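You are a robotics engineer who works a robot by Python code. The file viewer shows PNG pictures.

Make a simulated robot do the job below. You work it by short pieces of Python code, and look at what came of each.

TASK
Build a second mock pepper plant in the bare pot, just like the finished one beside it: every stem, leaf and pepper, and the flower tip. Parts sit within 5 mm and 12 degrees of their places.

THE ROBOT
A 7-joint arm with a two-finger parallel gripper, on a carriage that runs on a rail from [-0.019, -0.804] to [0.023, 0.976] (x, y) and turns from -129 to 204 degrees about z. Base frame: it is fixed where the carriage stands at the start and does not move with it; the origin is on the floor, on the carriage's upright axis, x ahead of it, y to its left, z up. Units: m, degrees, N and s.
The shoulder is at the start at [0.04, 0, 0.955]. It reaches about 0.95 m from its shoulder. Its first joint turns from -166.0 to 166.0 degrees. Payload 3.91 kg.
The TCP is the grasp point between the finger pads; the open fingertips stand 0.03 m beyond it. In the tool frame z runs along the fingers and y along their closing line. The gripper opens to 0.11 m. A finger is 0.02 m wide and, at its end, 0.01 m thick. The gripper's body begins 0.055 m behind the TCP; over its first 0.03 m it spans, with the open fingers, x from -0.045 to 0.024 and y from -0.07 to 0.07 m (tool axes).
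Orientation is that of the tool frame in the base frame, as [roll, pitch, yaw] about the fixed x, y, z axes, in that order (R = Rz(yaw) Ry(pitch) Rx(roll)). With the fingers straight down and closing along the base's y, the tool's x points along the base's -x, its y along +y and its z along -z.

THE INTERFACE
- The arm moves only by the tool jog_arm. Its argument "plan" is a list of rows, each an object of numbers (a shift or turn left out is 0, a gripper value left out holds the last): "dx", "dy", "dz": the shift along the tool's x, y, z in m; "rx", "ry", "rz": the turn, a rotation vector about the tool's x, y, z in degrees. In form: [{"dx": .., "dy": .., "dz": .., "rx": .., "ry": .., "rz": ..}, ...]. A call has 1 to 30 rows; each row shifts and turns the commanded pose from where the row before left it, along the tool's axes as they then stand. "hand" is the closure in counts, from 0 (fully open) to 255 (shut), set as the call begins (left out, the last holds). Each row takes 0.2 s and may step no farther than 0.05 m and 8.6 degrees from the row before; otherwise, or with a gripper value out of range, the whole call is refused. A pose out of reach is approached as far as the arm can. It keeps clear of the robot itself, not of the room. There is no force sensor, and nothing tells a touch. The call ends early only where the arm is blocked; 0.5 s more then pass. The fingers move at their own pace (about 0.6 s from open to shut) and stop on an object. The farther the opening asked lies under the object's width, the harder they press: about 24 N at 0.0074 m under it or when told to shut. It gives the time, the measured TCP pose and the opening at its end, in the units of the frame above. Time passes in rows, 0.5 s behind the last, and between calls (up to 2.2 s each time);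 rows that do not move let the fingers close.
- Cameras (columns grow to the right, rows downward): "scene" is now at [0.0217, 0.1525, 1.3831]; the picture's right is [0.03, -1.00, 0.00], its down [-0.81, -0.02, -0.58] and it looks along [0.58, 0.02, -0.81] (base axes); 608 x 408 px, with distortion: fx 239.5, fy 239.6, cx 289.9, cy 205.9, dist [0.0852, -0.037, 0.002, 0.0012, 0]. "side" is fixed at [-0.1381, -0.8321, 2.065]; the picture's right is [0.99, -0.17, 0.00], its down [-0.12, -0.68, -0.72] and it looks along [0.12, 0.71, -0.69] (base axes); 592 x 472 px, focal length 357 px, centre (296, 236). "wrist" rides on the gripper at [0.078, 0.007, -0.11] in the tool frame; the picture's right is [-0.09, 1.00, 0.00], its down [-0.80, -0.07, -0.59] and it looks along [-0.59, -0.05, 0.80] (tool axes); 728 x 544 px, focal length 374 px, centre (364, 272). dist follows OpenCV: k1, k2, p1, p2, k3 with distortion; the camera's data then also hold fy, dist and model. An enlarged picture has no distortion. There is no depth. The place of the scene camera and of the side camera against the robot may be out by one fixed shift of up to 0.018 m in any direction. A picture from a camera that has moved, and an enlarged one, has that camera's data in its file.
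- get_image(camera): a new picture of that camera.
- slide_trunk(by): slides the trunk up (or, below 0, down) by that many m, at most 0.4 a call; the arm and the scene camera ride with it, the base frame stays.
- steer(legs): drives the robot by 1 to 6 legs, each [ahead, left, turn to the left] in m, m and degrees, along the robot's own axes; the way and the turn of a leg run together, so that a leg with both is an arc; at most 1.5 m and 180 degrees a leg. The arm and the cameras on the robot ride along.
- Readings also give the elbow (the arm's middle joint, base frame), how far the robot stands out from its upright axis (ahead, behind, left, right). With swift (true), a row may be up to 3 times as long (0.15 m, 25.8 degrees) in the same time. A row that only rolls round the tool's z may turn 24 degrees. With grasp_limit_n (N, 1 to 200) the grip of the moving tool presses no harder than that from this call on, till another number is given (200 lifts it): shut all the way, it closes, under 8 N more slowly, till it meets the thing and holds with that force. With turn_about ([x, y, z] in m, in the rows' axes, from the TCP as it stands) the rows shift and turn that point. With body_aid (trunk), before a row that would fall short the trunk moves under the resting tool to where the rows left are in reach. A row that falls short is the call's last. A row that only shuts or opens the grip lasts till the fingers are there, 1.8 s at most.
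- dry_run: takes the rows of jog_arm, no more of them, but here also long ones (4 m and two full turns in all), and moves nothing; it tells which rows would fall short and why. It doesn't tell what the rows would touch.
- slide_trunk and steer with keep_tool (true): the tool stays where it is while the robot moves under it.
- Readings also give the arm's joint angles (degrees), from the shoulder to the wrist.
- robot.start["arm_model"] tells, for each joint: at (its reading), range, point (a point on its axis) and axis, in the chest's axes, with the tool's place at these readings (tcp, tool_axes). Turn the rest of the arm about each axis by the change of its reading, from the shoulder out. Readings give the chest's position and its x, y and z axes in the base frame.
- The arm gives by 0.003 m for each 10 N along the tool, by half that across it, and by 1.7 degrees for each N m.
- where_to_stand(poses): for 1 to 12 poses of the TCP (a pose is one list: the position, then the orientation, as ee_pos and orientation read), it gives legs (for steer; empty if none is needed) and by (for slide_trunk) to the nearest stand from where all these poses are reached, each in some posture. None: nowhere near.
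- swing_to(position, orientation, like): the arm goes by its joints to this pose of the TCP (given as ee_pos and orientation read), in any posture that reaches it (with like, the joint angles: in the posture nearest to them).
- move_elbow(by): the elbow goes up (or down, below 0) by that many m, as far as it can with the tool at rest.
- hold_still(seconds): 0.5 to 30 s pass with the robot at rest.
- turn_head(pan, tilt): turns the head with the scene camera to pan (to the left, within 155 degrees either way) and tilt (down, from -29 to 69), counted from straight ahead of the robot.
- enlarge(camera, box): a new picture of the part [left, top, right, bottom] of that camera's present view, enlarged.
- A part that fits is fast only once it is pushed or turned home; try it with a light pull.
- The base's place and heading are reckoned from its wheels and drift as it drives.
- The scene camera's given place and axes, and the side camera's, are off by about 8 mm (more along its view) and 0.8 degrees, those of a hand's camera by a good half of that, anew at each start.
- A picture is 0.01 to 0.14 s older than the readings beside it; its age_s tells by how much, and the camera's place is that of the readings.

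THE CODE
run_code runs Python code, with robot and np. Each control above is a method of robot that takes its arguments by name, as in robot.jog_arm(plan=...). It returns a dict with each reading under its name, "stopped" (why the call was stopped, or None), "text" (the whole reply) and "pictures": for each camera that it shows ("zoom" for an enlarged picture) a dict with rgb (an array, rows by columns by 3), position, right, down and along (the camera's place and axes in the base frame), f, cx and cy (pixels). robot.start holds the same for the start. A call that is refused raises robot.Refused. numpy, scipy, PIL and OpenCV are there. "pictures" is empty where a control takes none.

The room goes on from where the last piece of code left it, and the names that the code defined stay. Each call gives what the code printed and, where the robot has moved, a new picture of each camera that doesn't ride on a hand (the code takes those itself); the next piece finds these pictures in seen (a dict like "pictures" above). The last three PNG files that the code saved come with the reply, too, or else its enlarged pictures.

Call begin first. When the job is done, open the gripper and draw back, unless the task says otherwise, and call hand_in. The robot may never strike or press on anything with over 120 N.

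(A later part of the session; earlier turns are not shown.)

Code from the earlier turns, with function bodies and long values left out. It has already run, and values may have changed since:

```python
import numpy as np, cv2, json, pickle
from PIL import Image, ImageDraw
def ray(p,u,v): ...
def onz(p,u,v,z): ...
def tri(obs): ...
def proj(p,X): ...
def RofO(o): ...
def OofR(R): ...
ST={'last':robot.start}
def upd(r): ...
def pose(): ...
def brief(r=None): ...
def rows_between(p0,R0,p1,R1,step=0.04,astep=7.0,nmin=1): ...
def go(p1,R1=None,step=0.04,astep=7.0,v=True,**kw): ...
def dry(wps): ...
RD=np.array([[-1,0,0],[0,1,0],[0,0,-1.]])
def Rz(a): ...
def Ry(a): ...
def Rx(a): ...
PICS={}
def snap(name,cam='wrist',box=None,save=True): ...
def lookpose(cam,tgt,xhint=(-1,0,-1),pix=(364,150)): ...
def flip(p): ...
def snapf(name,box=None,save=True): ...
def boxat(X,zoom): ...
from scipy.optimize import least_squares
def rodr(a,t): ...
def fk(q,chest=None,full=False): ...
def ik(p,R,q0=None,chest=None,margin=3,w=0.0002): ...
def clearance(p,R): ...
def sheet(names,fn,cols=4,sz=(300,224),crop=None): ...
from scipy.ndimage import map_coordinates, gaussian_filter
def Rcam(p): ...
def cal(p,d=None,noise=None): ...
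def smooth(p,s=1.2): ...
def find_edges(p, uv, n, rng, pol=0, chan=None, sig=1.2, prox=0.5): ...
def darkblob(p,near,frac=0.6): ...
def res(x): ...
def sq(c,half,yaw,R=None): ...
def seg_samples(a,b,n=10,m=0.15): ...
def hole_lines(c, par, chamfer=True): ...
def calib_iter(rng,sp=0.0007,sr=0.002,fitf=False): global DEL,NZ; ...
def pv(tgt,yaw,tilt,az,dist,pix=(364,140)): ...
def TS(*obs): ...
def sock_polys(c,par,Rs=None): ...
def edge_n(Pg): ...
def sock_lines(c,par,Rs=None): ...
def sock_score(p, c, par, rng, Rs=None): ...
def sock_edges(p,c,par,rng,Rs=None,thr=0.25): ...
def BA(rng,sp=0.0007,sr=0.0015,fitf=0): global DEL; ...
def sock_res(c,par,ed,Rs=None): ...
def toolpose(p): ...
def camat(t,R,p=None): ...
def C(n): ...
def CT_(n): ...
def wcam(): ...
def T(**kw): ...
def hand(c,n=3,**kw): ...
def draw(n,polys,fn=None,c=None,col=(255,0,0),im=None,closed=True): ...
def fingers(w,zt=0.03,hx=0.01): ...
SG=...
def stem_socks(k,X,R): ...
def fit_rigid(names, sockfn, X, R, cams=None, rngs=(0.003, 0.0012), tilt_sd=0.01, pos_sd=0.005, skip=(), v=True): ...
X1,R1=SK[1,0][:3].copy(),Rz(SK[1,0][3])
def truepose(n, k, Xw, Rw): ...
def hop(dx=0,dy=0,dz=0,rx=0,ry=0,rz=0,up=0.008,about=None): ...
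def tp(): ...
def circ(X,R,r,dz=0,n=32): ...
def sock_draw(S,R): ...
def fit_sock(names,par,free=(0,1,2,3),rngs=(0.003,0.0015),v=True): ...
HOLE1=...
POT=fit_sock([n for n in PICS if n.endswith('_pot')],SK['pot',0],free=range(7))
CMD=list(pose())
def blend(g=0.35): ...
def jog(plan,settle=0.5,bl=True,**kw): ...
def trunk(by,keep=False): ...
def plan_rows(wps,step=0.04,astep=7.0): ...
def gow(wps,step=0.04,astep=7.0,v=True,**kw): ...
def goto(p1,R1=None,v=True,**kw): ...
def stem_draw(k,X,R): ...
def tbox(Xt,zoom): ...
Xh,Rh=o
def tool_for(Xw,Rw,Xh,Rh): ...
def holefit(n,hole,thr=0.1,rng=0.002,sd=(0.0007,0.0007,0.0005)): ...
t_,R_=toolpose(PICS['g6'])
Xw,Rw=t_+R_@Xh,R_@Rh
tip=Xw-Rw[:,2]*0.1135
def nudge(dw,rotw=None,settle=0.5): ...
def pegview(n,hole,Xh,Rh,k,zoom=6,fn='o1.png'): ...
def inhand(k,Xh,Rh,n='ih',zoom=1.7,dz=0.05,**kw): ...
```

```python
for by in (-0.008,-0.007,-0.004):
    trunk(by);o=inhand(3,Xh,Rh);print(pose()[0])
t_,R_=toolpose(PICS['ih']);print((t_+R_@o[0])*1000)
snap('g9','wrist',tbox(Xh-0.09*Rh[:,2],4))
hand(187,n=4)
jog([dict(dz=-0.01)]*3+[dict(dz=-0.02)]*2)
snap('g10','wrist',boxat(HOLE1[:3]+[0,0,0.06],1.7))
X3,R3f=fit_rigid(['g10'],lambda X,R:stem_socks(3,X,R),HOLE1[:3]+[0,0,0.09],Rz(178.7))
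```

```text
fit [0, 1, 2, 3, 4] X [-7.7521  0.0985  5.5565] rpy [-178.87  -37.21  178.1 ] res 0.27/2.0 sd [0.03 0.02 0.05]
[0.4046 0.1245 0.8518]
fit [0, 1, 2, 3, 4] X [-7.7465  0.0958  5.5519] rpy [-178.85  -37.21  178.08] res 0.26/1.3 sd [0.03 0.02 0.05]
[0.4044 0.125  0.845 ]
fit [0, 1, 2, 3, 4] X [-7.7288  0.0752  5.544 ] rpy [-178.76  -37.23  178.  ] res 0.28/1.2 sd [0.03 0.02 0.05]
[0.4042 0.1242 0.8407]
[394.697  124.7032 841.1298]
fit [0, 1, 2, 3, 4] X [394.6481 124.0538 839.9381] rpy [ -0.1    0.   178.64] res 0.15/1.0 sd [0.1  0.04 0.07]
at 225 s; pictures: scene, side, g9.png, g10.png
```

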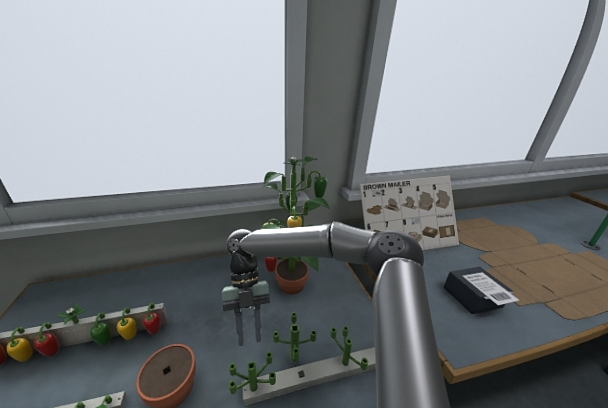

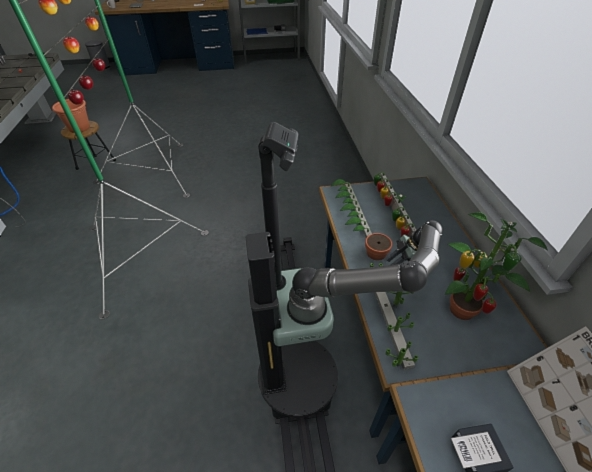

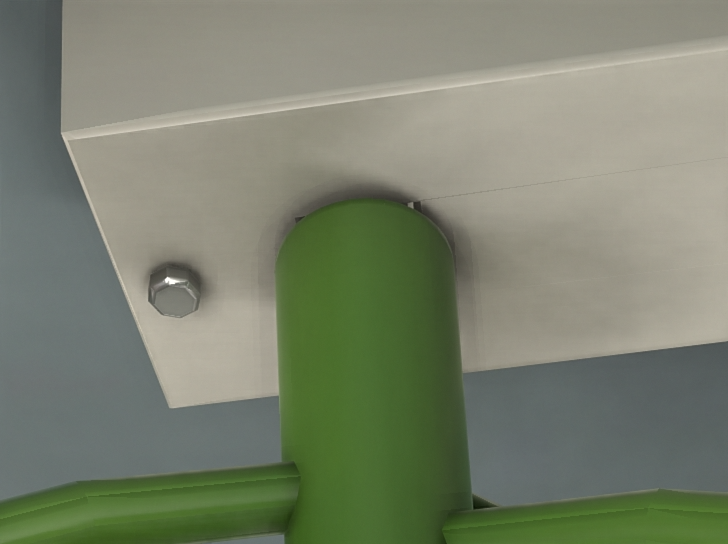

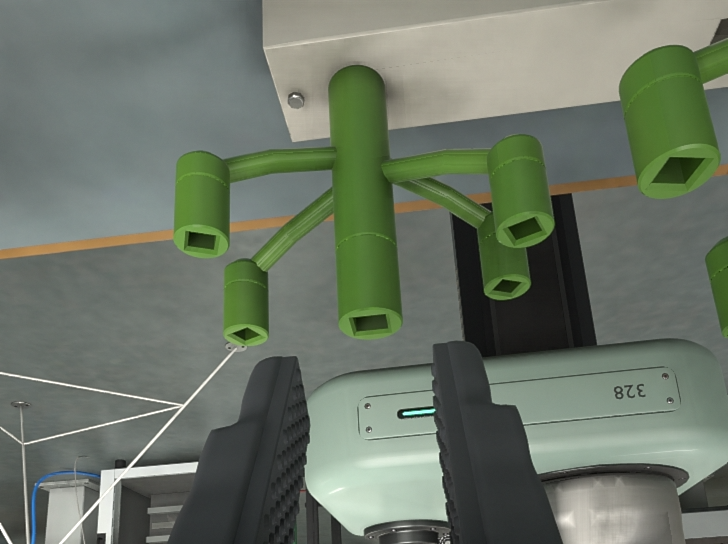

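```python
def RV(psi): return Rz(psi)@RD
def psi_of(R): return np.degrees(np.arctan2(-R[1,0],-R[0,0]))
wp=[((0.43,0.11,1.0),RV(170)),((0.43,0.08,1.0),RV(90)),((0.44,0.03,1.0),RV(0)),((X1[0],X1[1],0.95),RV(-58))]
dry(wp);gow(wp)
hand(168)
goto(X1+[0,0,0.045],RV(-58),step=0.02)
def seestem(k,X,R,n='ss',zoom=1.6,**kw):
    snap(n,'wrist',boxat(X-[0,0,0.015],zoom),False)
    return fit_rigid([n],lambda X,R:stem_socks(k,X,R),X,R,**kw)
o=seestem(1,X1,R1);draw('ss',stem_draw(1,*o),'o1.png');print(toolpose(PICS['ss'])[0]*1000)
```

```text
every row is in reach
t 234.3 pos [0.4404, 0.0076, 0.9486] ori [-179.9, -0.2, 122.4] w 0.0297 q [41.7, 12.6, 47.5, 119.6, -11.5, 52.5, 69.9] base [-0.0027, -0.0003, -0.0] chestz 0.9796 elb [0.1382, -0.0526, 1.345]  
t 237.2 pos [0.4394, 0.0061, 0.9113] ori [179.8, 0.0, 121.7] w 0.0377 q [38.6, 16.6, 44.6, 122.6, -16.1, 46.3, 74.3] base [-0.0027, -0.0003, -0.0] chestz 0.9796 elb [0.165, -0.0634, 1.3366]  
fit [0, 1, 4] X [438.4602   5.0567 865.0321] rpy [ 0.43 -0.41 76.97] res 0.09/0.3 sd [0.06 0.13 0.24]
[439.6549   5.9937 910.3087]
at 237 s; pictures: scene, side, o1.png
```

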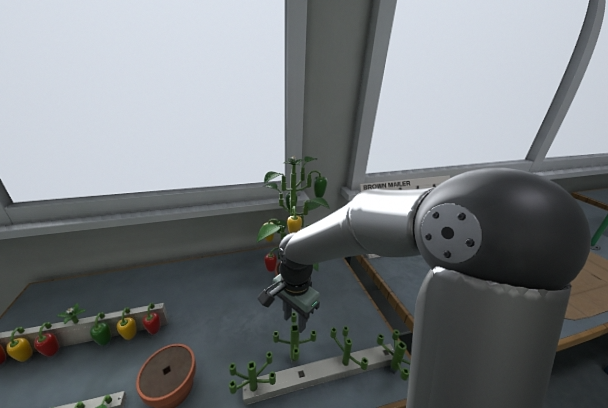

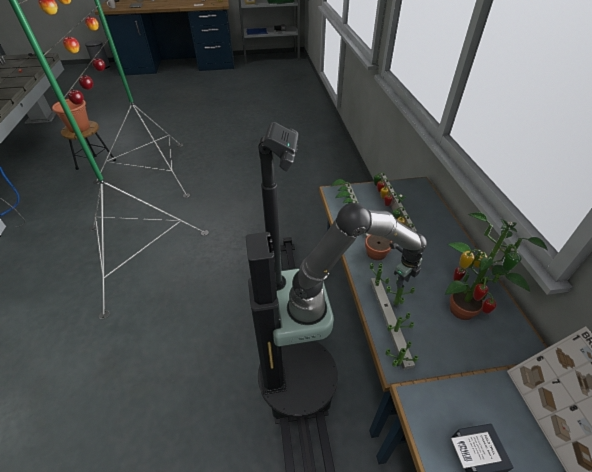

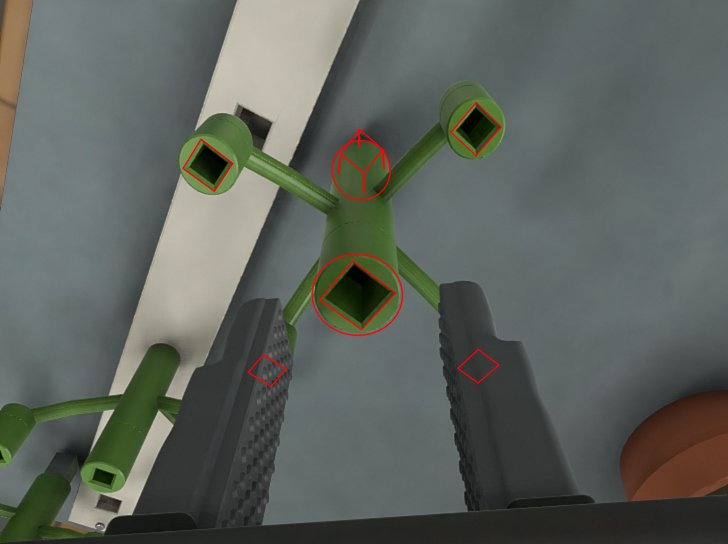

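```python
SG[1]['r']=0.012
def center_on(k,X,R,tol=0.0007,n=4):
    for i in range(n):
        X_,R_=seestem(k,X,R,tilt_sd=0.0012,v=False);t,Rt=toolpose(PICS['ss'])
        d=X_-t;print('offset',d*1000,'yaw',OofR(R_)[2].round(2))
        if np.hypot(*d[:2])<tol or i==n-1: return d,X_,R_
        nudge([d[0],d[1],0])
d,X_,R_=center_on(1,X1,R1)
trunk(d[2]+0.005)
o=seestem(1,X1,R1,tilt_sd=0.0012);t,Rt=toolpose(PICS['ss']);Xh,Rh=Rt.T@(o[0]-t),Rt.T@o[1];print(Xh*1000,OofR(Rh))
print(hand(255,n=8,grasp_limit_n=8),hand(255,n=3,grasp_limit_n=200))
inhand(1,Xh,Rh,zoom=1.4,dz=0.02)
trunk(0.03)
o=inhand(1,Xh,Rh,zoom=1.4,dz=0.02);draw('ih',stem_draw(1,*o),'o1.png',CT_('ih'))
snap('ih2','wrist',tbox(Xh-0.13*Rh[:,2],6),False);draw('ih2',stem_draw(1,*o),'o2.png',CT_('ih2'));
```

```text
offset [ -1.2538  -0.774  -44.9763] yaw 77.04
offset [ -0.0104  -0.1341 -44.9806] yaw 77.05
fit [0, 1, 4] X [439.22     6.0423 864.9977] rpy [ 0.02 -0.03 77.  ] res 0.16/0.4 sd [0.03 0.04 0.07]
[ 0.0612 -0.113   5.6941] [-179.7081   -0.0746   44.7719]
0.0231 0.0226
fit [0, 1, 4] X [-0.5419  0.1258  5.5817] rpy [-179.4     0.42   44.87] res 0.09/0.3 sd [0.09 0.07 0.14]
fit [0, 1, 4] X [-0.547   0.1195  5.5919] rpy [-179.41    0.44   44.86] res 0.10/0.3 sd [0.09 0.07 0.14]
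at 244 s; pictures: scene, side, o1.png, o2.png
```

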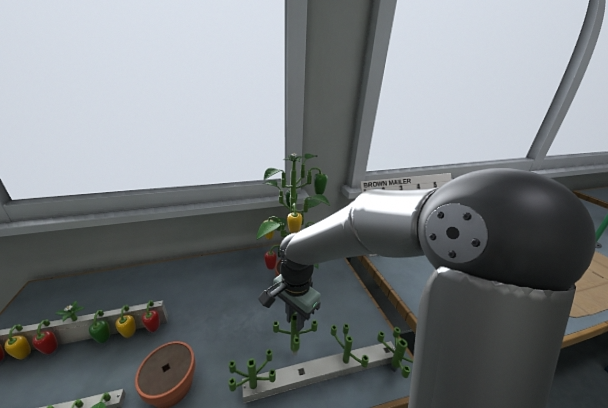

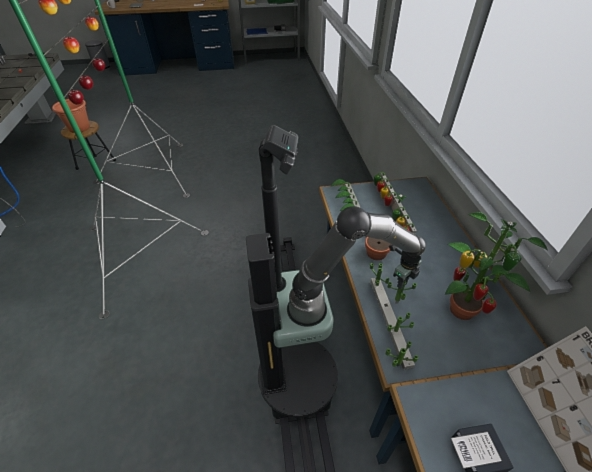

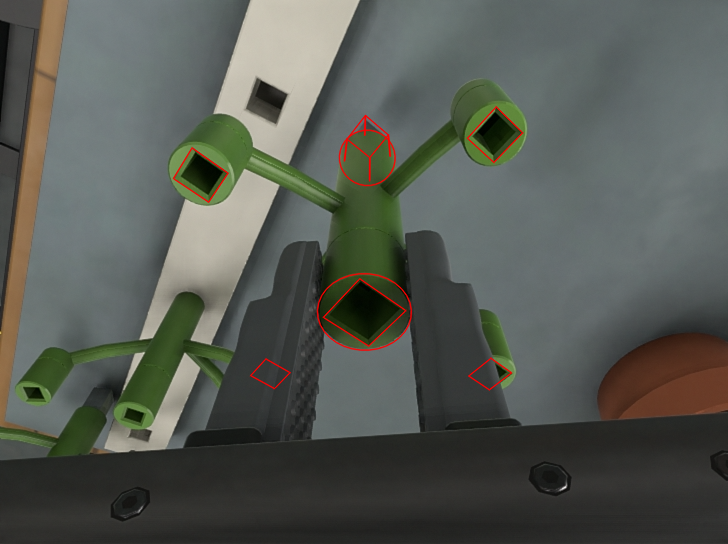

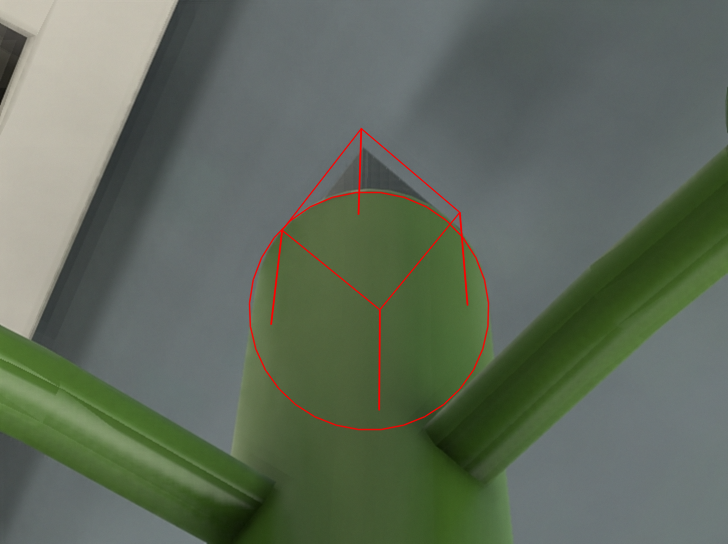

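```python
def crop(n,X,half=60,s=4,polys=(),c=None,col=(255,0,0)):
    p=PICS[n];c=dict(c or C(n));u,v=proj(c,X)[0];u0,v0=int(u-half),int(v-half)
    M=np.array([[s,0,-u0*s+(s-1)/2],[0,s,-v0*s+(s-1)/2]],float);im=cv2.warpAffine(p['rgb'],M,(int(2*half*s),)*2,flags=cv2.INTER_CUBIC)
    c['f']*=s;c['cx']=(c['cx']-u0)*s;c['cy']=(c['cy']-v0)*s
    if 'fy' in c:c['fy']*=s
    return draw(n,polys,None,c,col,im)
ims=[crop(n,X1-[0,0,0.125],50,4,stem_draw(1,X1,R1)[6:]) for n in('e7_1','e5_1','l2')]
Image.fromarray(np.hstack(ims)).save('o1.png')
for Xq,Rq in ((Xh,Rh),o): print((Xq-Rq[:,2]*0.1445)*1000)
```

```text
[  0.4461  -0.7682 150.1921]
[  1.2993  -0.1524 150.0798]
at 244 s; pictures: o1.png
```

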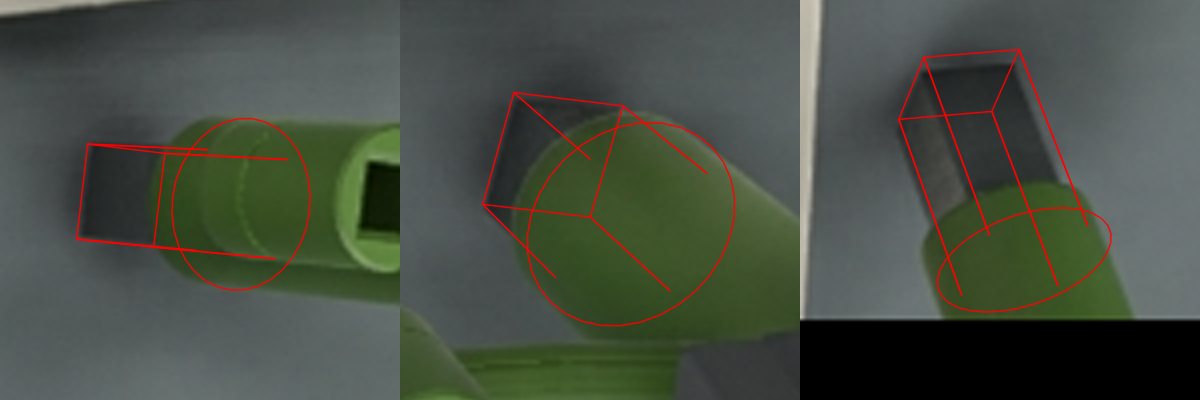

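```python
SG[1].update(L=0.12,pl=0.0235,r=0.0118)
def frame_from(top,tip,Rref):
    z=(top-tip)/np.linalg.norm(top-tip);x=Rref[:,0]-z*(z@Rref[:,0]);x/=np.linalg.norm(x);return np.stack([x,np.cross(z,x),z],1)
Xh=np.array([0.00006,0.00005,0.00565]);Rh=frame_from(Xh,np.array([0.0004,0,0.149]),o[1])
draw('ih2',stem_draw(1,Xh,Rh),'o2.png',CT_('ih2'))
SYAW=POT[3]+270
pt,Rt=tool_for(POT[:3]+[0,0,0.1435+0.075],Rz(SYAW-180),Xh,Rh);print(pt,psi_of(Rt))
trunk(0.12)
wp=[((0.45,0.15,1.04),RV(-40)),(pt+[0,0,0.01],Rt),(pt,Rt)]
dry(wp);gow(wp,step=0.03);goto(pt,Rt)
def tipw(n,k,Xh,Rh):
    t_,R_=toolpose(PICS[n]);Xw,Rw=t_+R_@Xh,R_@Rh;return Xw-Rw[:,2]*(SG[k]['L']+SG[k]['pl']),Rw
def potview(fn='o1.png'):
    snap('pv','wrist',boxat(POT[:3],6),False);h=holefit('pv',POT);tip,Rw=tipw('pv',1,Xh,Rh)
    print('hole-tip',(h[:3]-tip)*1000,'hole yaw %.2f'%h[3],OofR(Rw))
    im=draw('pv',[sq(h[:3],h[4],h[3])]);draw('pv',[sq(np.r_[tip[:2],h[2]],SG[1]['peg'],0,Rw)],fn,col=(0,255,255),im=im)
    return h[:3]-tip,h[3],Rw
potview();
```

```text
[0.4642 0.3272 1.0192] -22.645499875850813
every row is in reach
t 249.5 pos [0.4606, 0.3265, 1.0198] ori [179.7, 0.3, 157.5] w 0.0226 q [-2.7, 38.2, 49.9, 96.8, -33.1, 60.5, 85.9] base [-0.0027, -0.0003, -0.0] chestz 1.0902 elb [0.2952, 0.0392, 1.3702]  
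t 250.6 pos [0.465, 0.3273, 1.0194] ori [-179.8, 0.3, 157.5] w 0.0226 q [-3.2, 38.8, 49.5, 95.8, -33.3, 61.3, 85.7] base [-0.0027, -0.0003, -0.0] chestz 1.0902 elb [0.2952, 0.0422, 1.3685]  
hole-tip [ -0.3241   0.4552 -74.9574] hole yaw 22.55 [  0.0572   0.2954 112.6473]
at 251 s; pictures: scene, side, o2.png, o1.png
```

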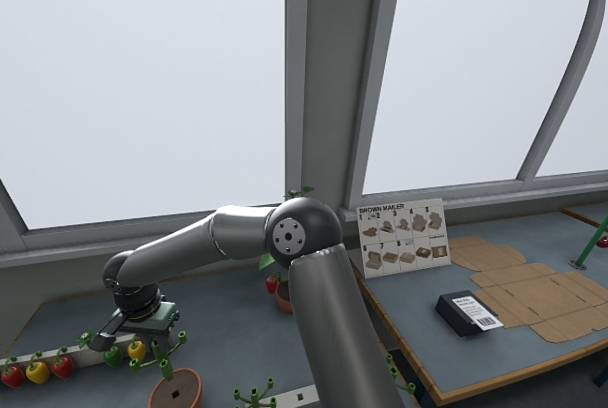

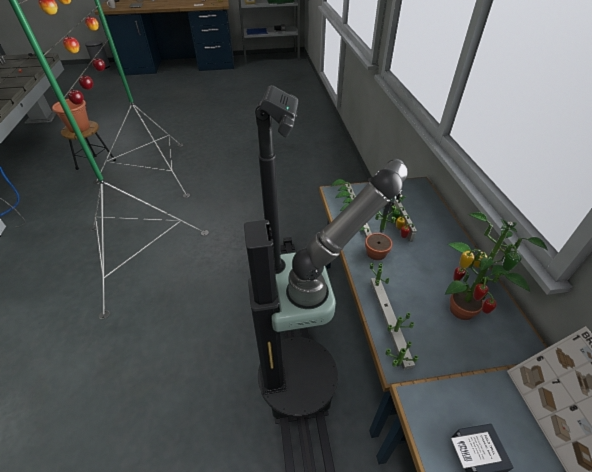

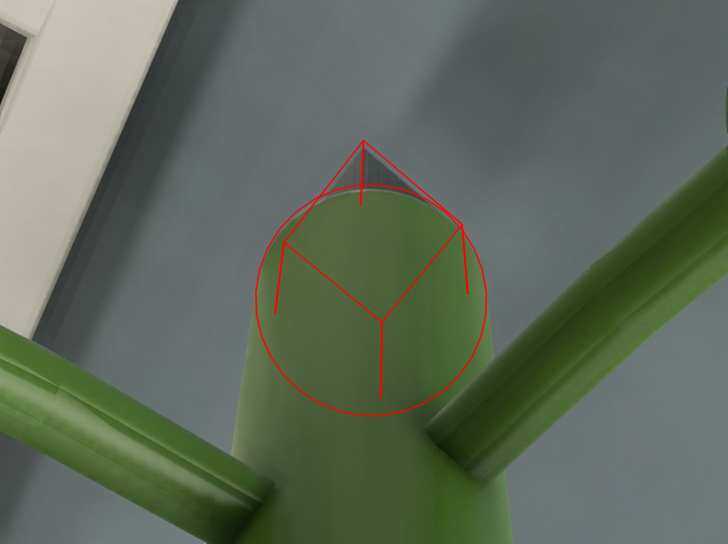

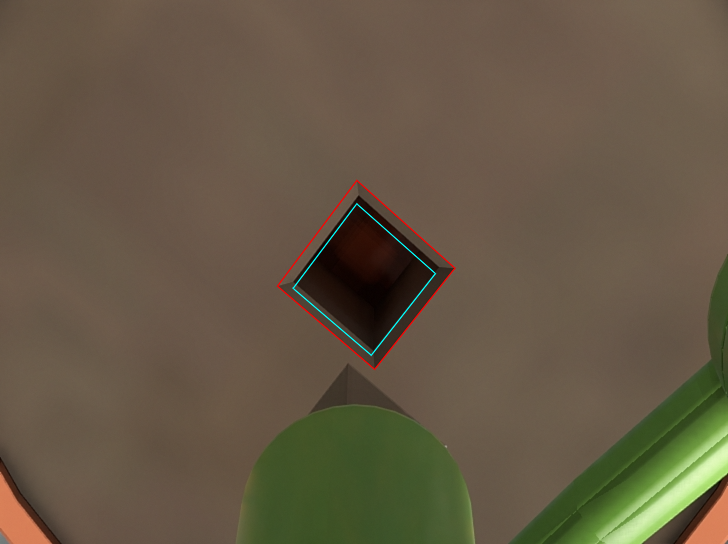

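```python
def zstate(k,Xh,Rh,z0,c0):
    o=inhand(k,Xh,Rh,zoom=1.4,dz=0.02,v=False);t,R=toolpose(PICS['ih'])
    print('cmd dz %.1f  tool dz %.1f  inhand'%((CMD[0][2]-c0)*1e3,(t[2]-z0)*1e3),(o[0]*1000).round(2),OofR(o[1]).round(2),'top z %.1f'%((t+R@o[0])[2]*1e3))
z0=toolpose(PICS['pv'])[0][2];c0=CMD[0][2]
for by in (-0.071,-0.004,-0.003,-0.005,-0.008,-0.005):
    trunk(by);zstate(1,Xh,Rh,z0,c0)
snap('pv2','wrist',boxat(POT[:3],6))
upd(robot.turn_head(pan=25,tilt=52))
snap('h','scene')
```

```text
cmd dz -71.0  tool dz -70.4  inhand [2.65 0.46 0.14] [173.35  -5.85  43.94] top z 948.7
cmd dz -75.0  tool dz -74.7  inhand [2.65 0.46 0.14] [173.34  -5.86  43.94] top z 944.4
cmd dz -78.0  tool dz -78.2  inhand [2.7  0.45 0.05] [173.24  -5.9   43.93] top z 941.0
cmd dz -83.0  tool dz -82.0  inhand [2.71 0.45 0.03] [173.22  -5.92  43.93] top z 937.1
cmd dz -91.0  tool dz -90.9  inhand [2.72 0.45 0.02] [173.22  -5.96  43.94] top z 928.3
cmd dz -96.0  tool dz -95.4  inhand [2.71 0.45 0.03] [173.23  -5.93  43.93] top z 923.8
at 257 s; pictures: scene, side, pv2.png, h.png
```

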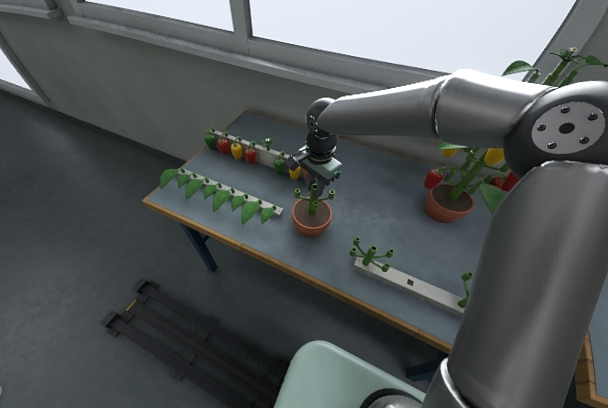

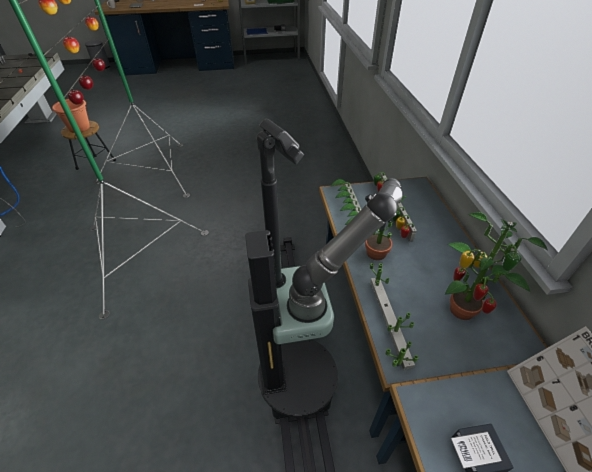

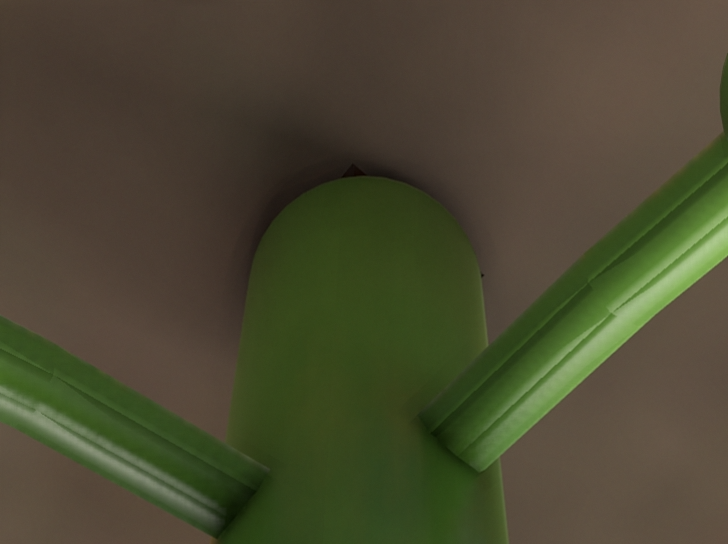

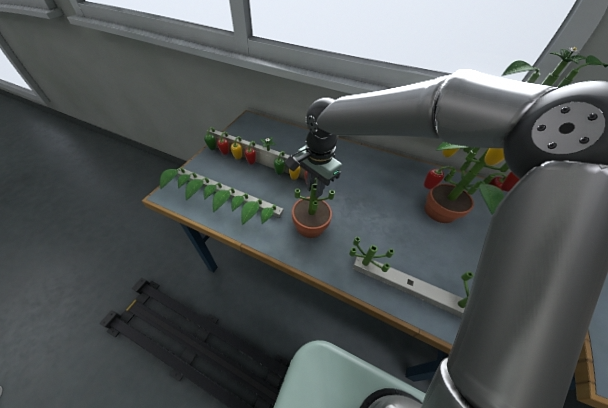

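```python
draw('ih',stem_draw(1,Xh,Rh),'o1.png',CT_('ih'))
for j,s in enumerate(stem_socks(1,Xh,Rh)): print(j,sock_score(PICS['ih'],CT_('ih'),s,12,Rh))
snap('h','scene',[275,165,355,245])
```

```text
0 (array([3., 3.]), np.float32(1.094771))
1 (array([1., 3.]), np.float32(0.932215))
2 (array([12., 11.]), np.float32(-0.000796477))
3 (array([4., 4.]), np.float32(-0.0027022362))
4 (array([0., 2.]), np.float32(0.8369495))
at 257 s; pictures: o1.png, h.png
```

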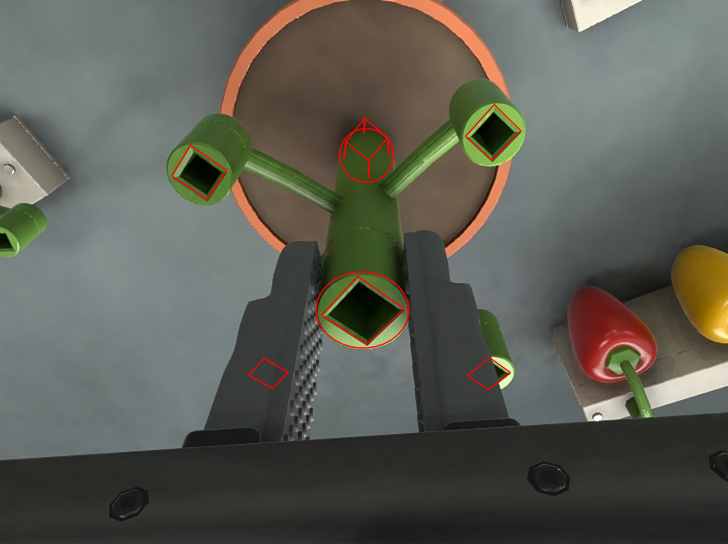

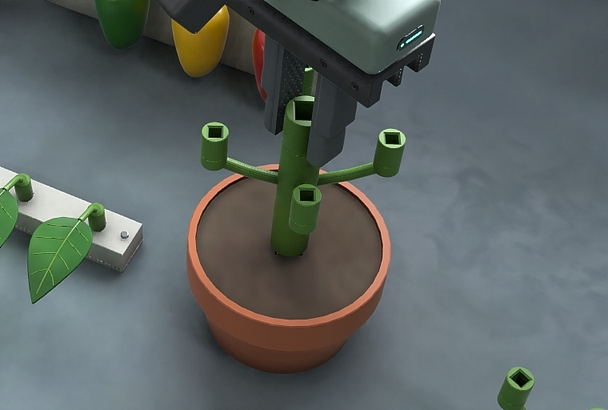

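```python
def track(a,b,uv,half=20,rng=25,uv2=None):
    ga,gb=[smooth(PICS[n],1.0) for n in(a,b)];u,v=int(uv[0]),int(uv[1]);h,w=ga.shape[:2]
    u=min(max(u,half),w-half-1);v=min(max(v,half),h-half-1)
    u2,v2=(u,v) if uv2 is None else (int(uv2[0]),int(uv2[1]))
    x0,y0=max(0,u2-half-rng),max(0,v2-half-rng)
    m=cv2.matchTemplate(gb[y0:v2+half+rng,x0:u2+half+rng],ga[v-half:v+half,u-half:u+half],cv2.TM_CCOEFF_NORMED)
    j,i=np.unravel_index(m.argmax(),m.shape);d=np.zeros(2)
    if 0<i<m.shape[1]-1: d[0]=0.5*(m[j,i-1]-m[j,i+1])/(m[j,i-1]-2*m[j,i]+m[j,i+1])
    if 0<j<m.shape[0]-1: d[1]=0.5*(m[j-1,i]-m[j+1,i])/(m[j-1,i]-2*m[j,i]+m[j+1,i])
    return np.array([x0+i+half-u,y0+j+half-v])+d,m.max()
bx=tbox(Xh-0.02*Rh[:,2],1.4);snap('r0','wrist',bx,False)
def vshift(a,b,Xw,half=20):
    # vertical travel of the camera (mm) from the shift of a fixed world point
    c=C(a);u0=proj(c,Xw)[0];g=proj(c,np.array(Xw)+[0,0,0.001])[0]-u0
    d,q=track(a,b,u0,half);return -(d@g)/(g@g),q
Xp=onz(C('r0'),612,360,0.80);Xr=onz(C('r0'),10,168,0.75)
for i in range(5):
    trunk(-0.0015);snap('r1','wrist',bx,False)
    print(-1.5*(i+1),'true',np.round(vshift('r0','r1',Xp,25),2),np.round(vshift('r0','r1',Xr,9),2),'slip px',track('r0','r1',(198,172))[0].round(2),track('r0','r1',(362,312))[0].round(2),pose()[0])
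snap('h','scene',[275,165,355,245])
```

```text
-1.5 true [-0.59  1.  ] [-0.99  0.92] slip px [-0.07  0.02] [-0.05 -0.01] [0.4639 0.3274 0.9226]
-3.0 true [-1.3   0.99] [-1.6   0.69] slip px [-0.08 -0.02] [-0.05 -0.04] [0.4639 0.3269 0.9206]
-4.5 true [-1.13  0.99] [-1.59  0.67] slip px [-0.02 -0.01] [-0.05 -0.01] [0.4637 0.327  0.9206]
-6.0 true [-0.95  0.99] [-1.59  0.68] slip px [ 0.02 -0.02] [-0.05 -0.02] [0.4636 0.3271 0.9206]
-7.5 true [-0.9   0.99] [-1.74  0.61] slip px [-0.05  0.04] [-0.04 -0.02] [0.4637 0.3269 0.9206]
at 260 s; pictures: scene, side, h.png
```

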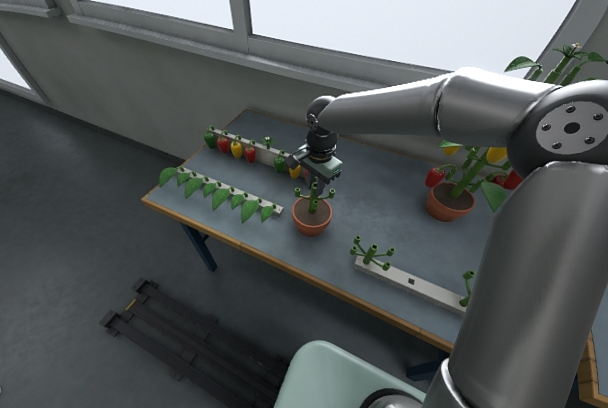

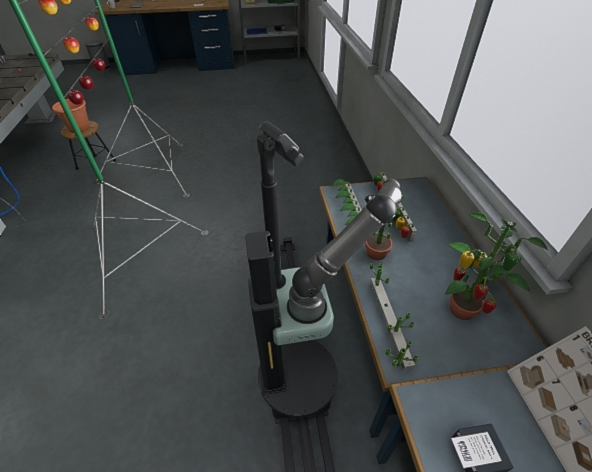

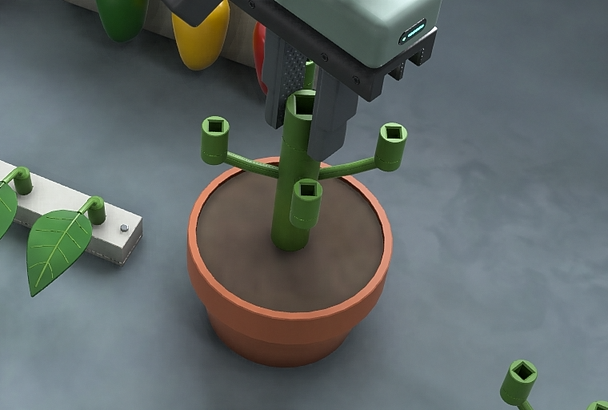

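```python
for by in (0.003,0.0015,0.001,0.001):
    trunk(by);snap('r2','wrist',bx,False)
    print('cmd %.1f'%(CMD[0][2]*1e3),'true',np.round(vshift('r1','r2',Xp,25),2),'pot rim px',track('r1','r2',(505,195),18)[0].round(2),'slip px',track('r1','r2',(198,172))[0].round(2),pose()[0])
```

```text
cmd 918.8 true [-0.02  1.  ] pot rim px [0.03 0.05] slip px [ 0.03 -0.05] [0.4636 0.3271 0.9206]
cmd 920.3 true [-0.05  1.  ] pot rim px [0.01 0.02] slip px [-0.03 -0.02] [0.4636 0.3271 0.9206]
cmd 921.3 true [-0.1  1. ] pot rim px [0.01 0.01] slip px [-0.   -0.09] [0.4637 0.3272 0.9206]
cmd 922.3 true [0.38 0.99] pot rim px [ 0.07 -0.81] slip px [ 0.02 -0.09] [0.4644 0.3266 0.9226]
at 262 s; pictures: scene, side, 498_zoom.png, 500_zoom.png, 502_zoom.png
```

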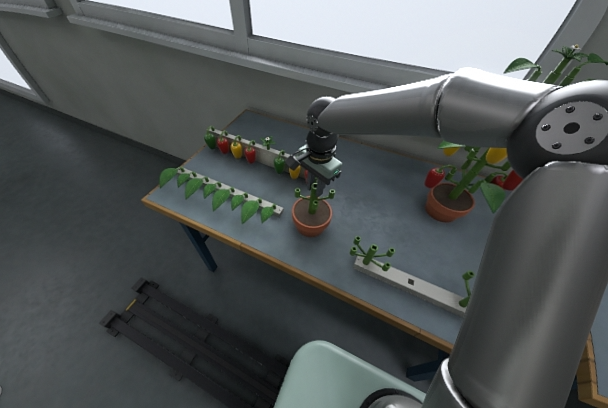

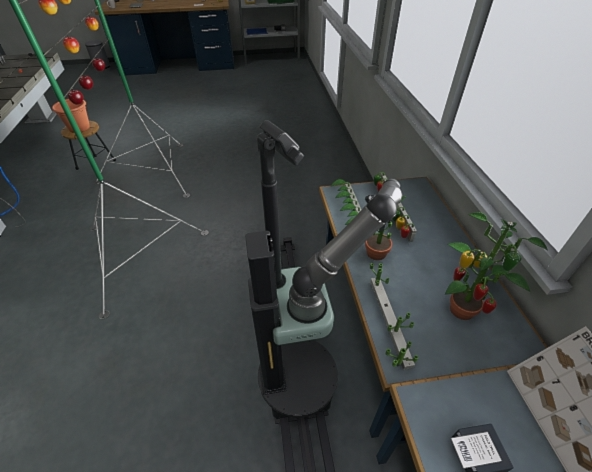

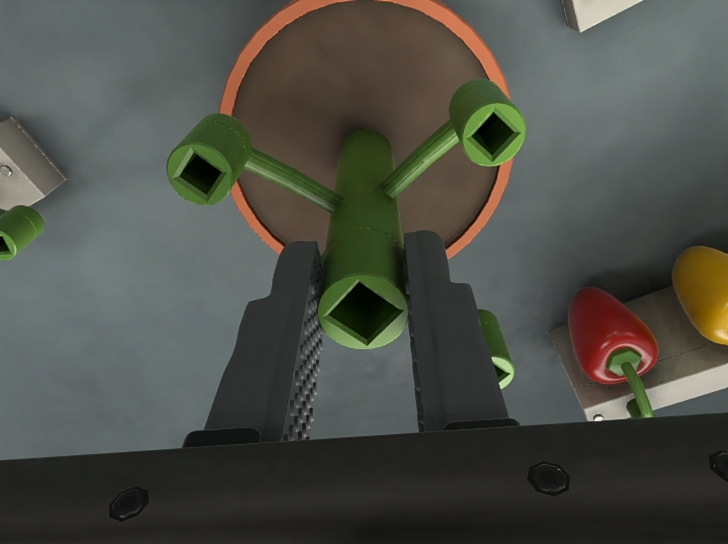

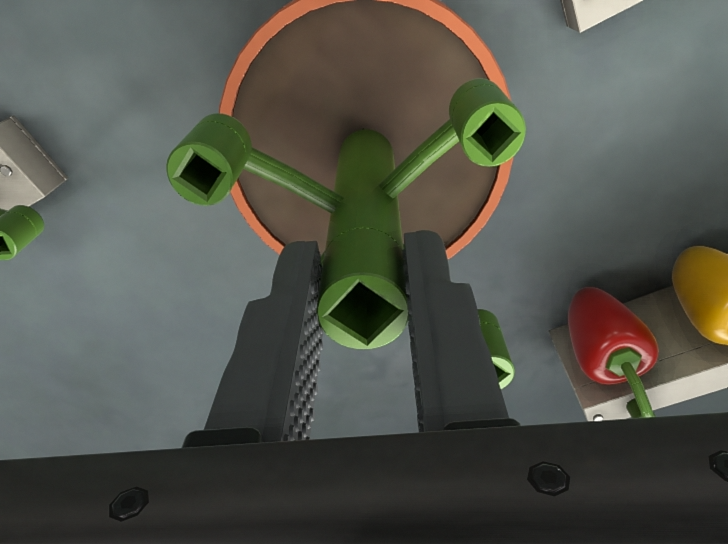

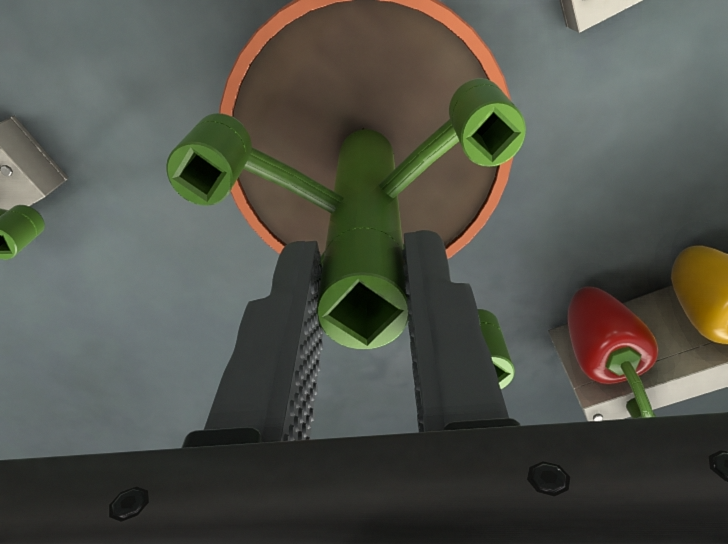

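```python
def rep(tag):
    snap('r2','wrist',bx,False)
    print(tag,'cmd %.1f'%(CMD[0][2]*1e3),'true',np.round(vshift('r1','r2',Xp,25),2),'pot rim px',track('r1','r2',(505,195),18)[0].round(2),'slip px',track('r1','r2',(198,172))[0].round(2),pose()[0])
for by in (0.001,0.001,-0.004,-0.004,-0.003,0.004,0.004,0.001,0.001,-0.004):
    trunk(by);rep(by)
Image.fromarray(np.zeros((8,8,3),np.uint8)).save('none.png')
```

```text
0.001 cmd 923.3 true [0.84 0.99] pot rim px [ 0.11 -1.67] slip px [ 0.06 -0.02] [0.4633 0.3268 0.9232]
0.001 cmd 924.3 true [2.79 0.99] pot rim px [-1.03 -3.05] slip px [ 0.05 -0.08] [0.4639 0.3273 0.9245]
-0.004 cmd 920.3 true [-0.27  0.99] pot rim px [0.14 0.33] slip px [ 0.04 -0.04] [0.4632 0.3264 0.9224]
-0.004 cmd 916.3 true [-0.  1.] pot rim px [ 0.   -0.01] slip px [-0.03 -0.02] [0.463  0.3263 0.9224]
-0.003 cmd 913.3 true [0.08 1.  ] pot rim px [0.05 0.11] slip px [ 0.05 -0.04] [0.4629 0.3264 0.9224]
0.004 cmd 917.3 true [0.06 1.  ] pot rim px [-0.01 -0.04] slip px [-0.01 -0.07] [0.463  0.3263 0.9224]
0.004 cmd 921.3 true [-0.18  1.  ] pot rim px [ 0.98 -1.97] slip px [-0.01 -0.1 ] [0.463  0.3264 0.9224]
0.001 cmd 922.3 true [0.18 1.  ] pot rim px [ 0.   -0.01] slip px [-0.01 -0.04] [0.4643 0.3267 0.9218]
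0.001 cmd 923.3 true [1.43 0.99] pot rim px [ 0.09 -2.71] slip px [ 0.01 -0.06] [0.4638 0.3274 0.9238]
-0.004 cmd 919.3 true [-0.12  1.  ] pot rim px [-0.02 -0.05] slip px [ 0.01 -0.06] [0.4647 0.3256 0.9221]
at 268 s; pictures: scene, side, none.png
```

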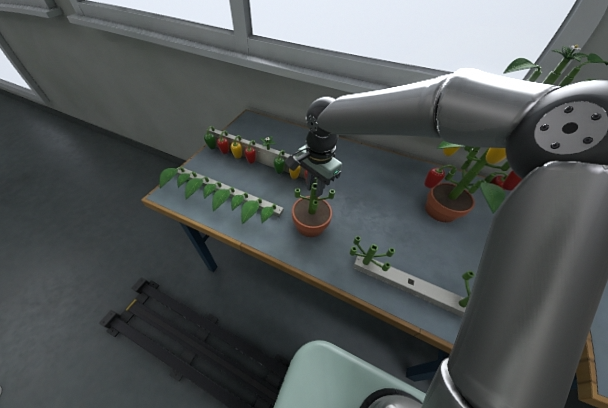

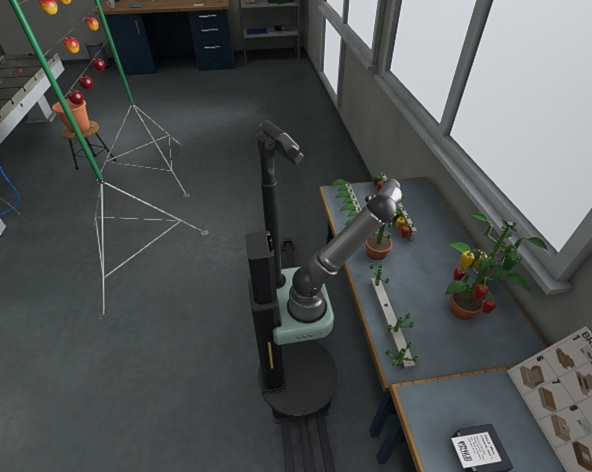

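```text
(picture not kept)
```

```python
trunk(0.0015);hand(168,n=4);trunk(0.07)
def sock_edges(p,c,par,rng,Rs=None,thr=0.25):
    sh,con=sock_score(p,c,par,rng,Rs)
    if con<thr: return []
    O,I,nO,nI,gap=sock_lines(c,par,Rs);out=[];sz=np.linalg.norm(O[0]-O[2])/1.41
    for i in range(4):
        if gap[i]>2.0: w,Pg,n=1,I,nI
        elif gap[i]<0.3: w,Pg,n=0,O,nO
        else: continue
        uv=seg_samples(Pg[i],Pg[(i+1)%4],5,.25)+sh
        e,st=find_edges(p,uv,np.tile(n[i],(5,1)),max(3,sz*0.07),1)
        if (st>1.5).sum()>=3: out.append((w,i,e[st>1.5]))
        else: continue
        if w==1 and gap[i]>4:
            uv=seg_samples(O[i],O[(i+1)%4],5,.25)+(e-uv+sh).mean(0)
            e,st=find_edges(p,uv,np.tile(nO[i],(5,1)),min(gap[i]*0.55,6),1)
            if (st>2).sum()>=4 and abs(((e-uv)@nO[i]).mean())<max(0.7,sz*0.02): out.append((0,i,e[st>2]))
    return out
PL={1:(POT[:3]+[0,0,0.12],Rz(SYAW))}
o=seestem(1,*PL[1]);draw('ss',stem_draw(1,*o),'o1.png')
hand(0);trunk(0.03)
o=seestem(1,*PL[1],zoom=2);draw('ss',stem_draw(1,*o),'o2.png');brief()
```

```text
fit [0, 2, 3] X [464.1086 327.6768 915.7055] rpy [ -0.27  -0.3  -67.41] res 0.24/2.9 sd [0.14 0.12 0.38]
fit [0, 1, 2, 3, 4] X [463.2399 327.4791 916.4447] rpy [  0.21   0.01 -67.19] res 0.20/3.5 sd [0.06 0.04 0.14]
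t 272.9 pos [0.4624, 0.3276, 1.0198] ori [-179.9, 0.2, 157.5] w 0.11 q [-3.1, 38.7, 49.6, 95.8, -33.2, 61.3, 85.6] base [-0.0027, -0.0003, -0.0] chestz 1.0902 elb [0.2918, 0.0437, 1.3708]
at 273 s; pictures: scene, side, o1.png, o2.png
```

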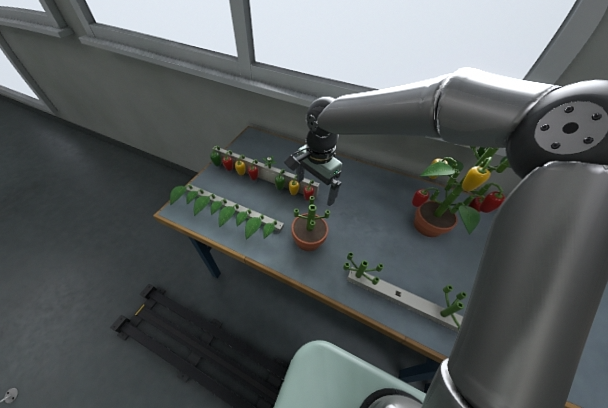

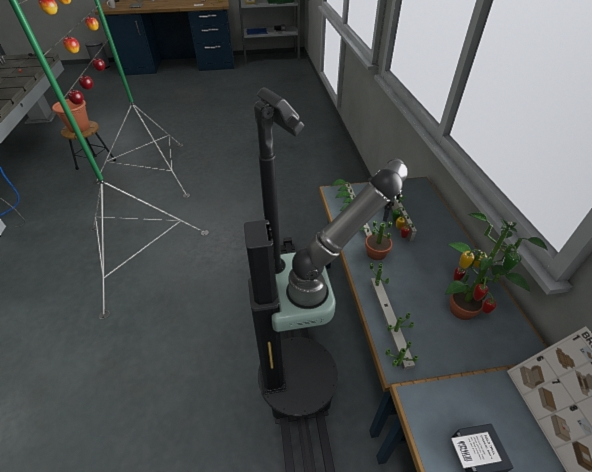

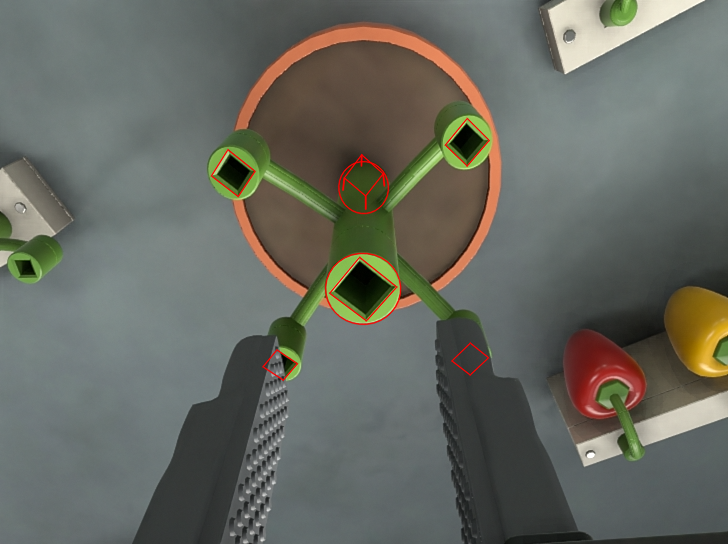

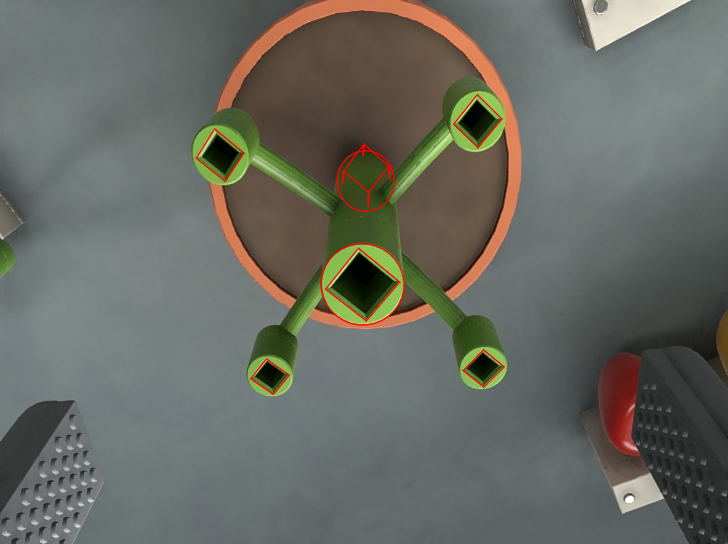

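```python
def drive(y):
    bx_,by_,h=ST['last']['robot x, y, heading'];dy=y-by_;dx=0.0236*dy
    v=Rz(-h)@np.array([dx,dy,0])
    r=upd(robot.steer(legs=[[float(v[0]),float(v[1]),0.0]]))
    if r['stopped']: print('STEER STOPPED',r['stopped'])
    upd(robot.hold_still(seconds=0.7));CMD[:]=pose();brief()
go((0.45,0.15,1.05),RV(0),v=False)
drive(0.6)
goto((0.47,0.34,1.03),RV(0))
def reloc(k,X,R,n='ss',zoom=1.6,rng=0.015,use=None):
    # wide joint search of the whole socket pattern, then the fine fit
    snap(n,'wrist',boxat(X-[0,0,0.015],zoom),False);c=C(n);g=smooth(PICS[n],1.5).mean(-1);S=stem_socks(k,X,R)
    best=(-9,None);t=np.arange(-rng,rng+1e-6,0.0006);D=np.stack(np.meshgrid(t,t,[0]),-1).reshape(-1,3)
    for dyaw in (-2,-1,0,1,2):
        R2=Rz(dyaw)@R;tot=np.zeros(len(D))
        for j,s in enumerate(stem_socks(k,X,R2)):
            if use is not None and j not in use: continue
            B=R2@Rz(s[3]);a=np.array([[1,0,0],[0,1,0],[-1,0,0],[0,-1,0.]])@B.T
            Pi=s[:3]+np.vstack([a*s[5]*0.5,[[0,0,0]]]);Po=s[:3]+a*(s[4]+0.0012)
            f=lambda Q:(lambda uv:np.log(8+map_coordinates(g,[uv[:,1]-.5,uv[:,0]-.5],order=1,mode='nearest')).reshape(len(D),-1))(proj(c,(D[:,None]+Q[None]).reshape(-1,3)))
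            tot+=np.clip(f(Po).min(1)-f(Pi).mean(1),0,0.7)
        if tot.max()>best[0]:best=(tot.max(),D[tot.argmax()],R2)
    print('coarse',best[0].round(2),best[1]*1000)
    return fit_rigid([n],lambda X,R:stem_socks(k,X,R),X+best[1],best[2],skip=() if use is None else [j for j in range(5) if j not in use])
o=reloc(1,*PL[1]);draw('ss',stem_draw(1,*o),'o1.png');
```

```text
t 279.4 pos [0.4666, 0.765, 1.0478] ori [-179.9, 0.0, 179.3] w 0.11 q [30.6, 26.9, 63.2, 113.9, -29.0, 56.8, 46.8] base [0.0181, 0.6124, -0.6] chestz 1.0914 elb [0.2341, 0.5458, 1.4251]  
t 282.7 pos [0.4709, 0.3386, 1.0295] ori [179.9, 0.1, 179.8] w 0.11 q [75.2, 36.4, 57.4, 103.0, -34.9, 60.4, -5.0] base [0.0181, 0.6124, -0.6] chestz 1.0906 elb [0.145, 0.3907, 1.3853]  
coarse 3.5 [-0.6 -1.2  0. ]
fit [0, 2, 3] X [463.5015 326.6685 918.2137] rpy [  0.55  -0.88 -67.46] res 0.45/2.0 sd [0.18 0.11 0.62]
at 283 s; pictures: scene, side, o1.png
```

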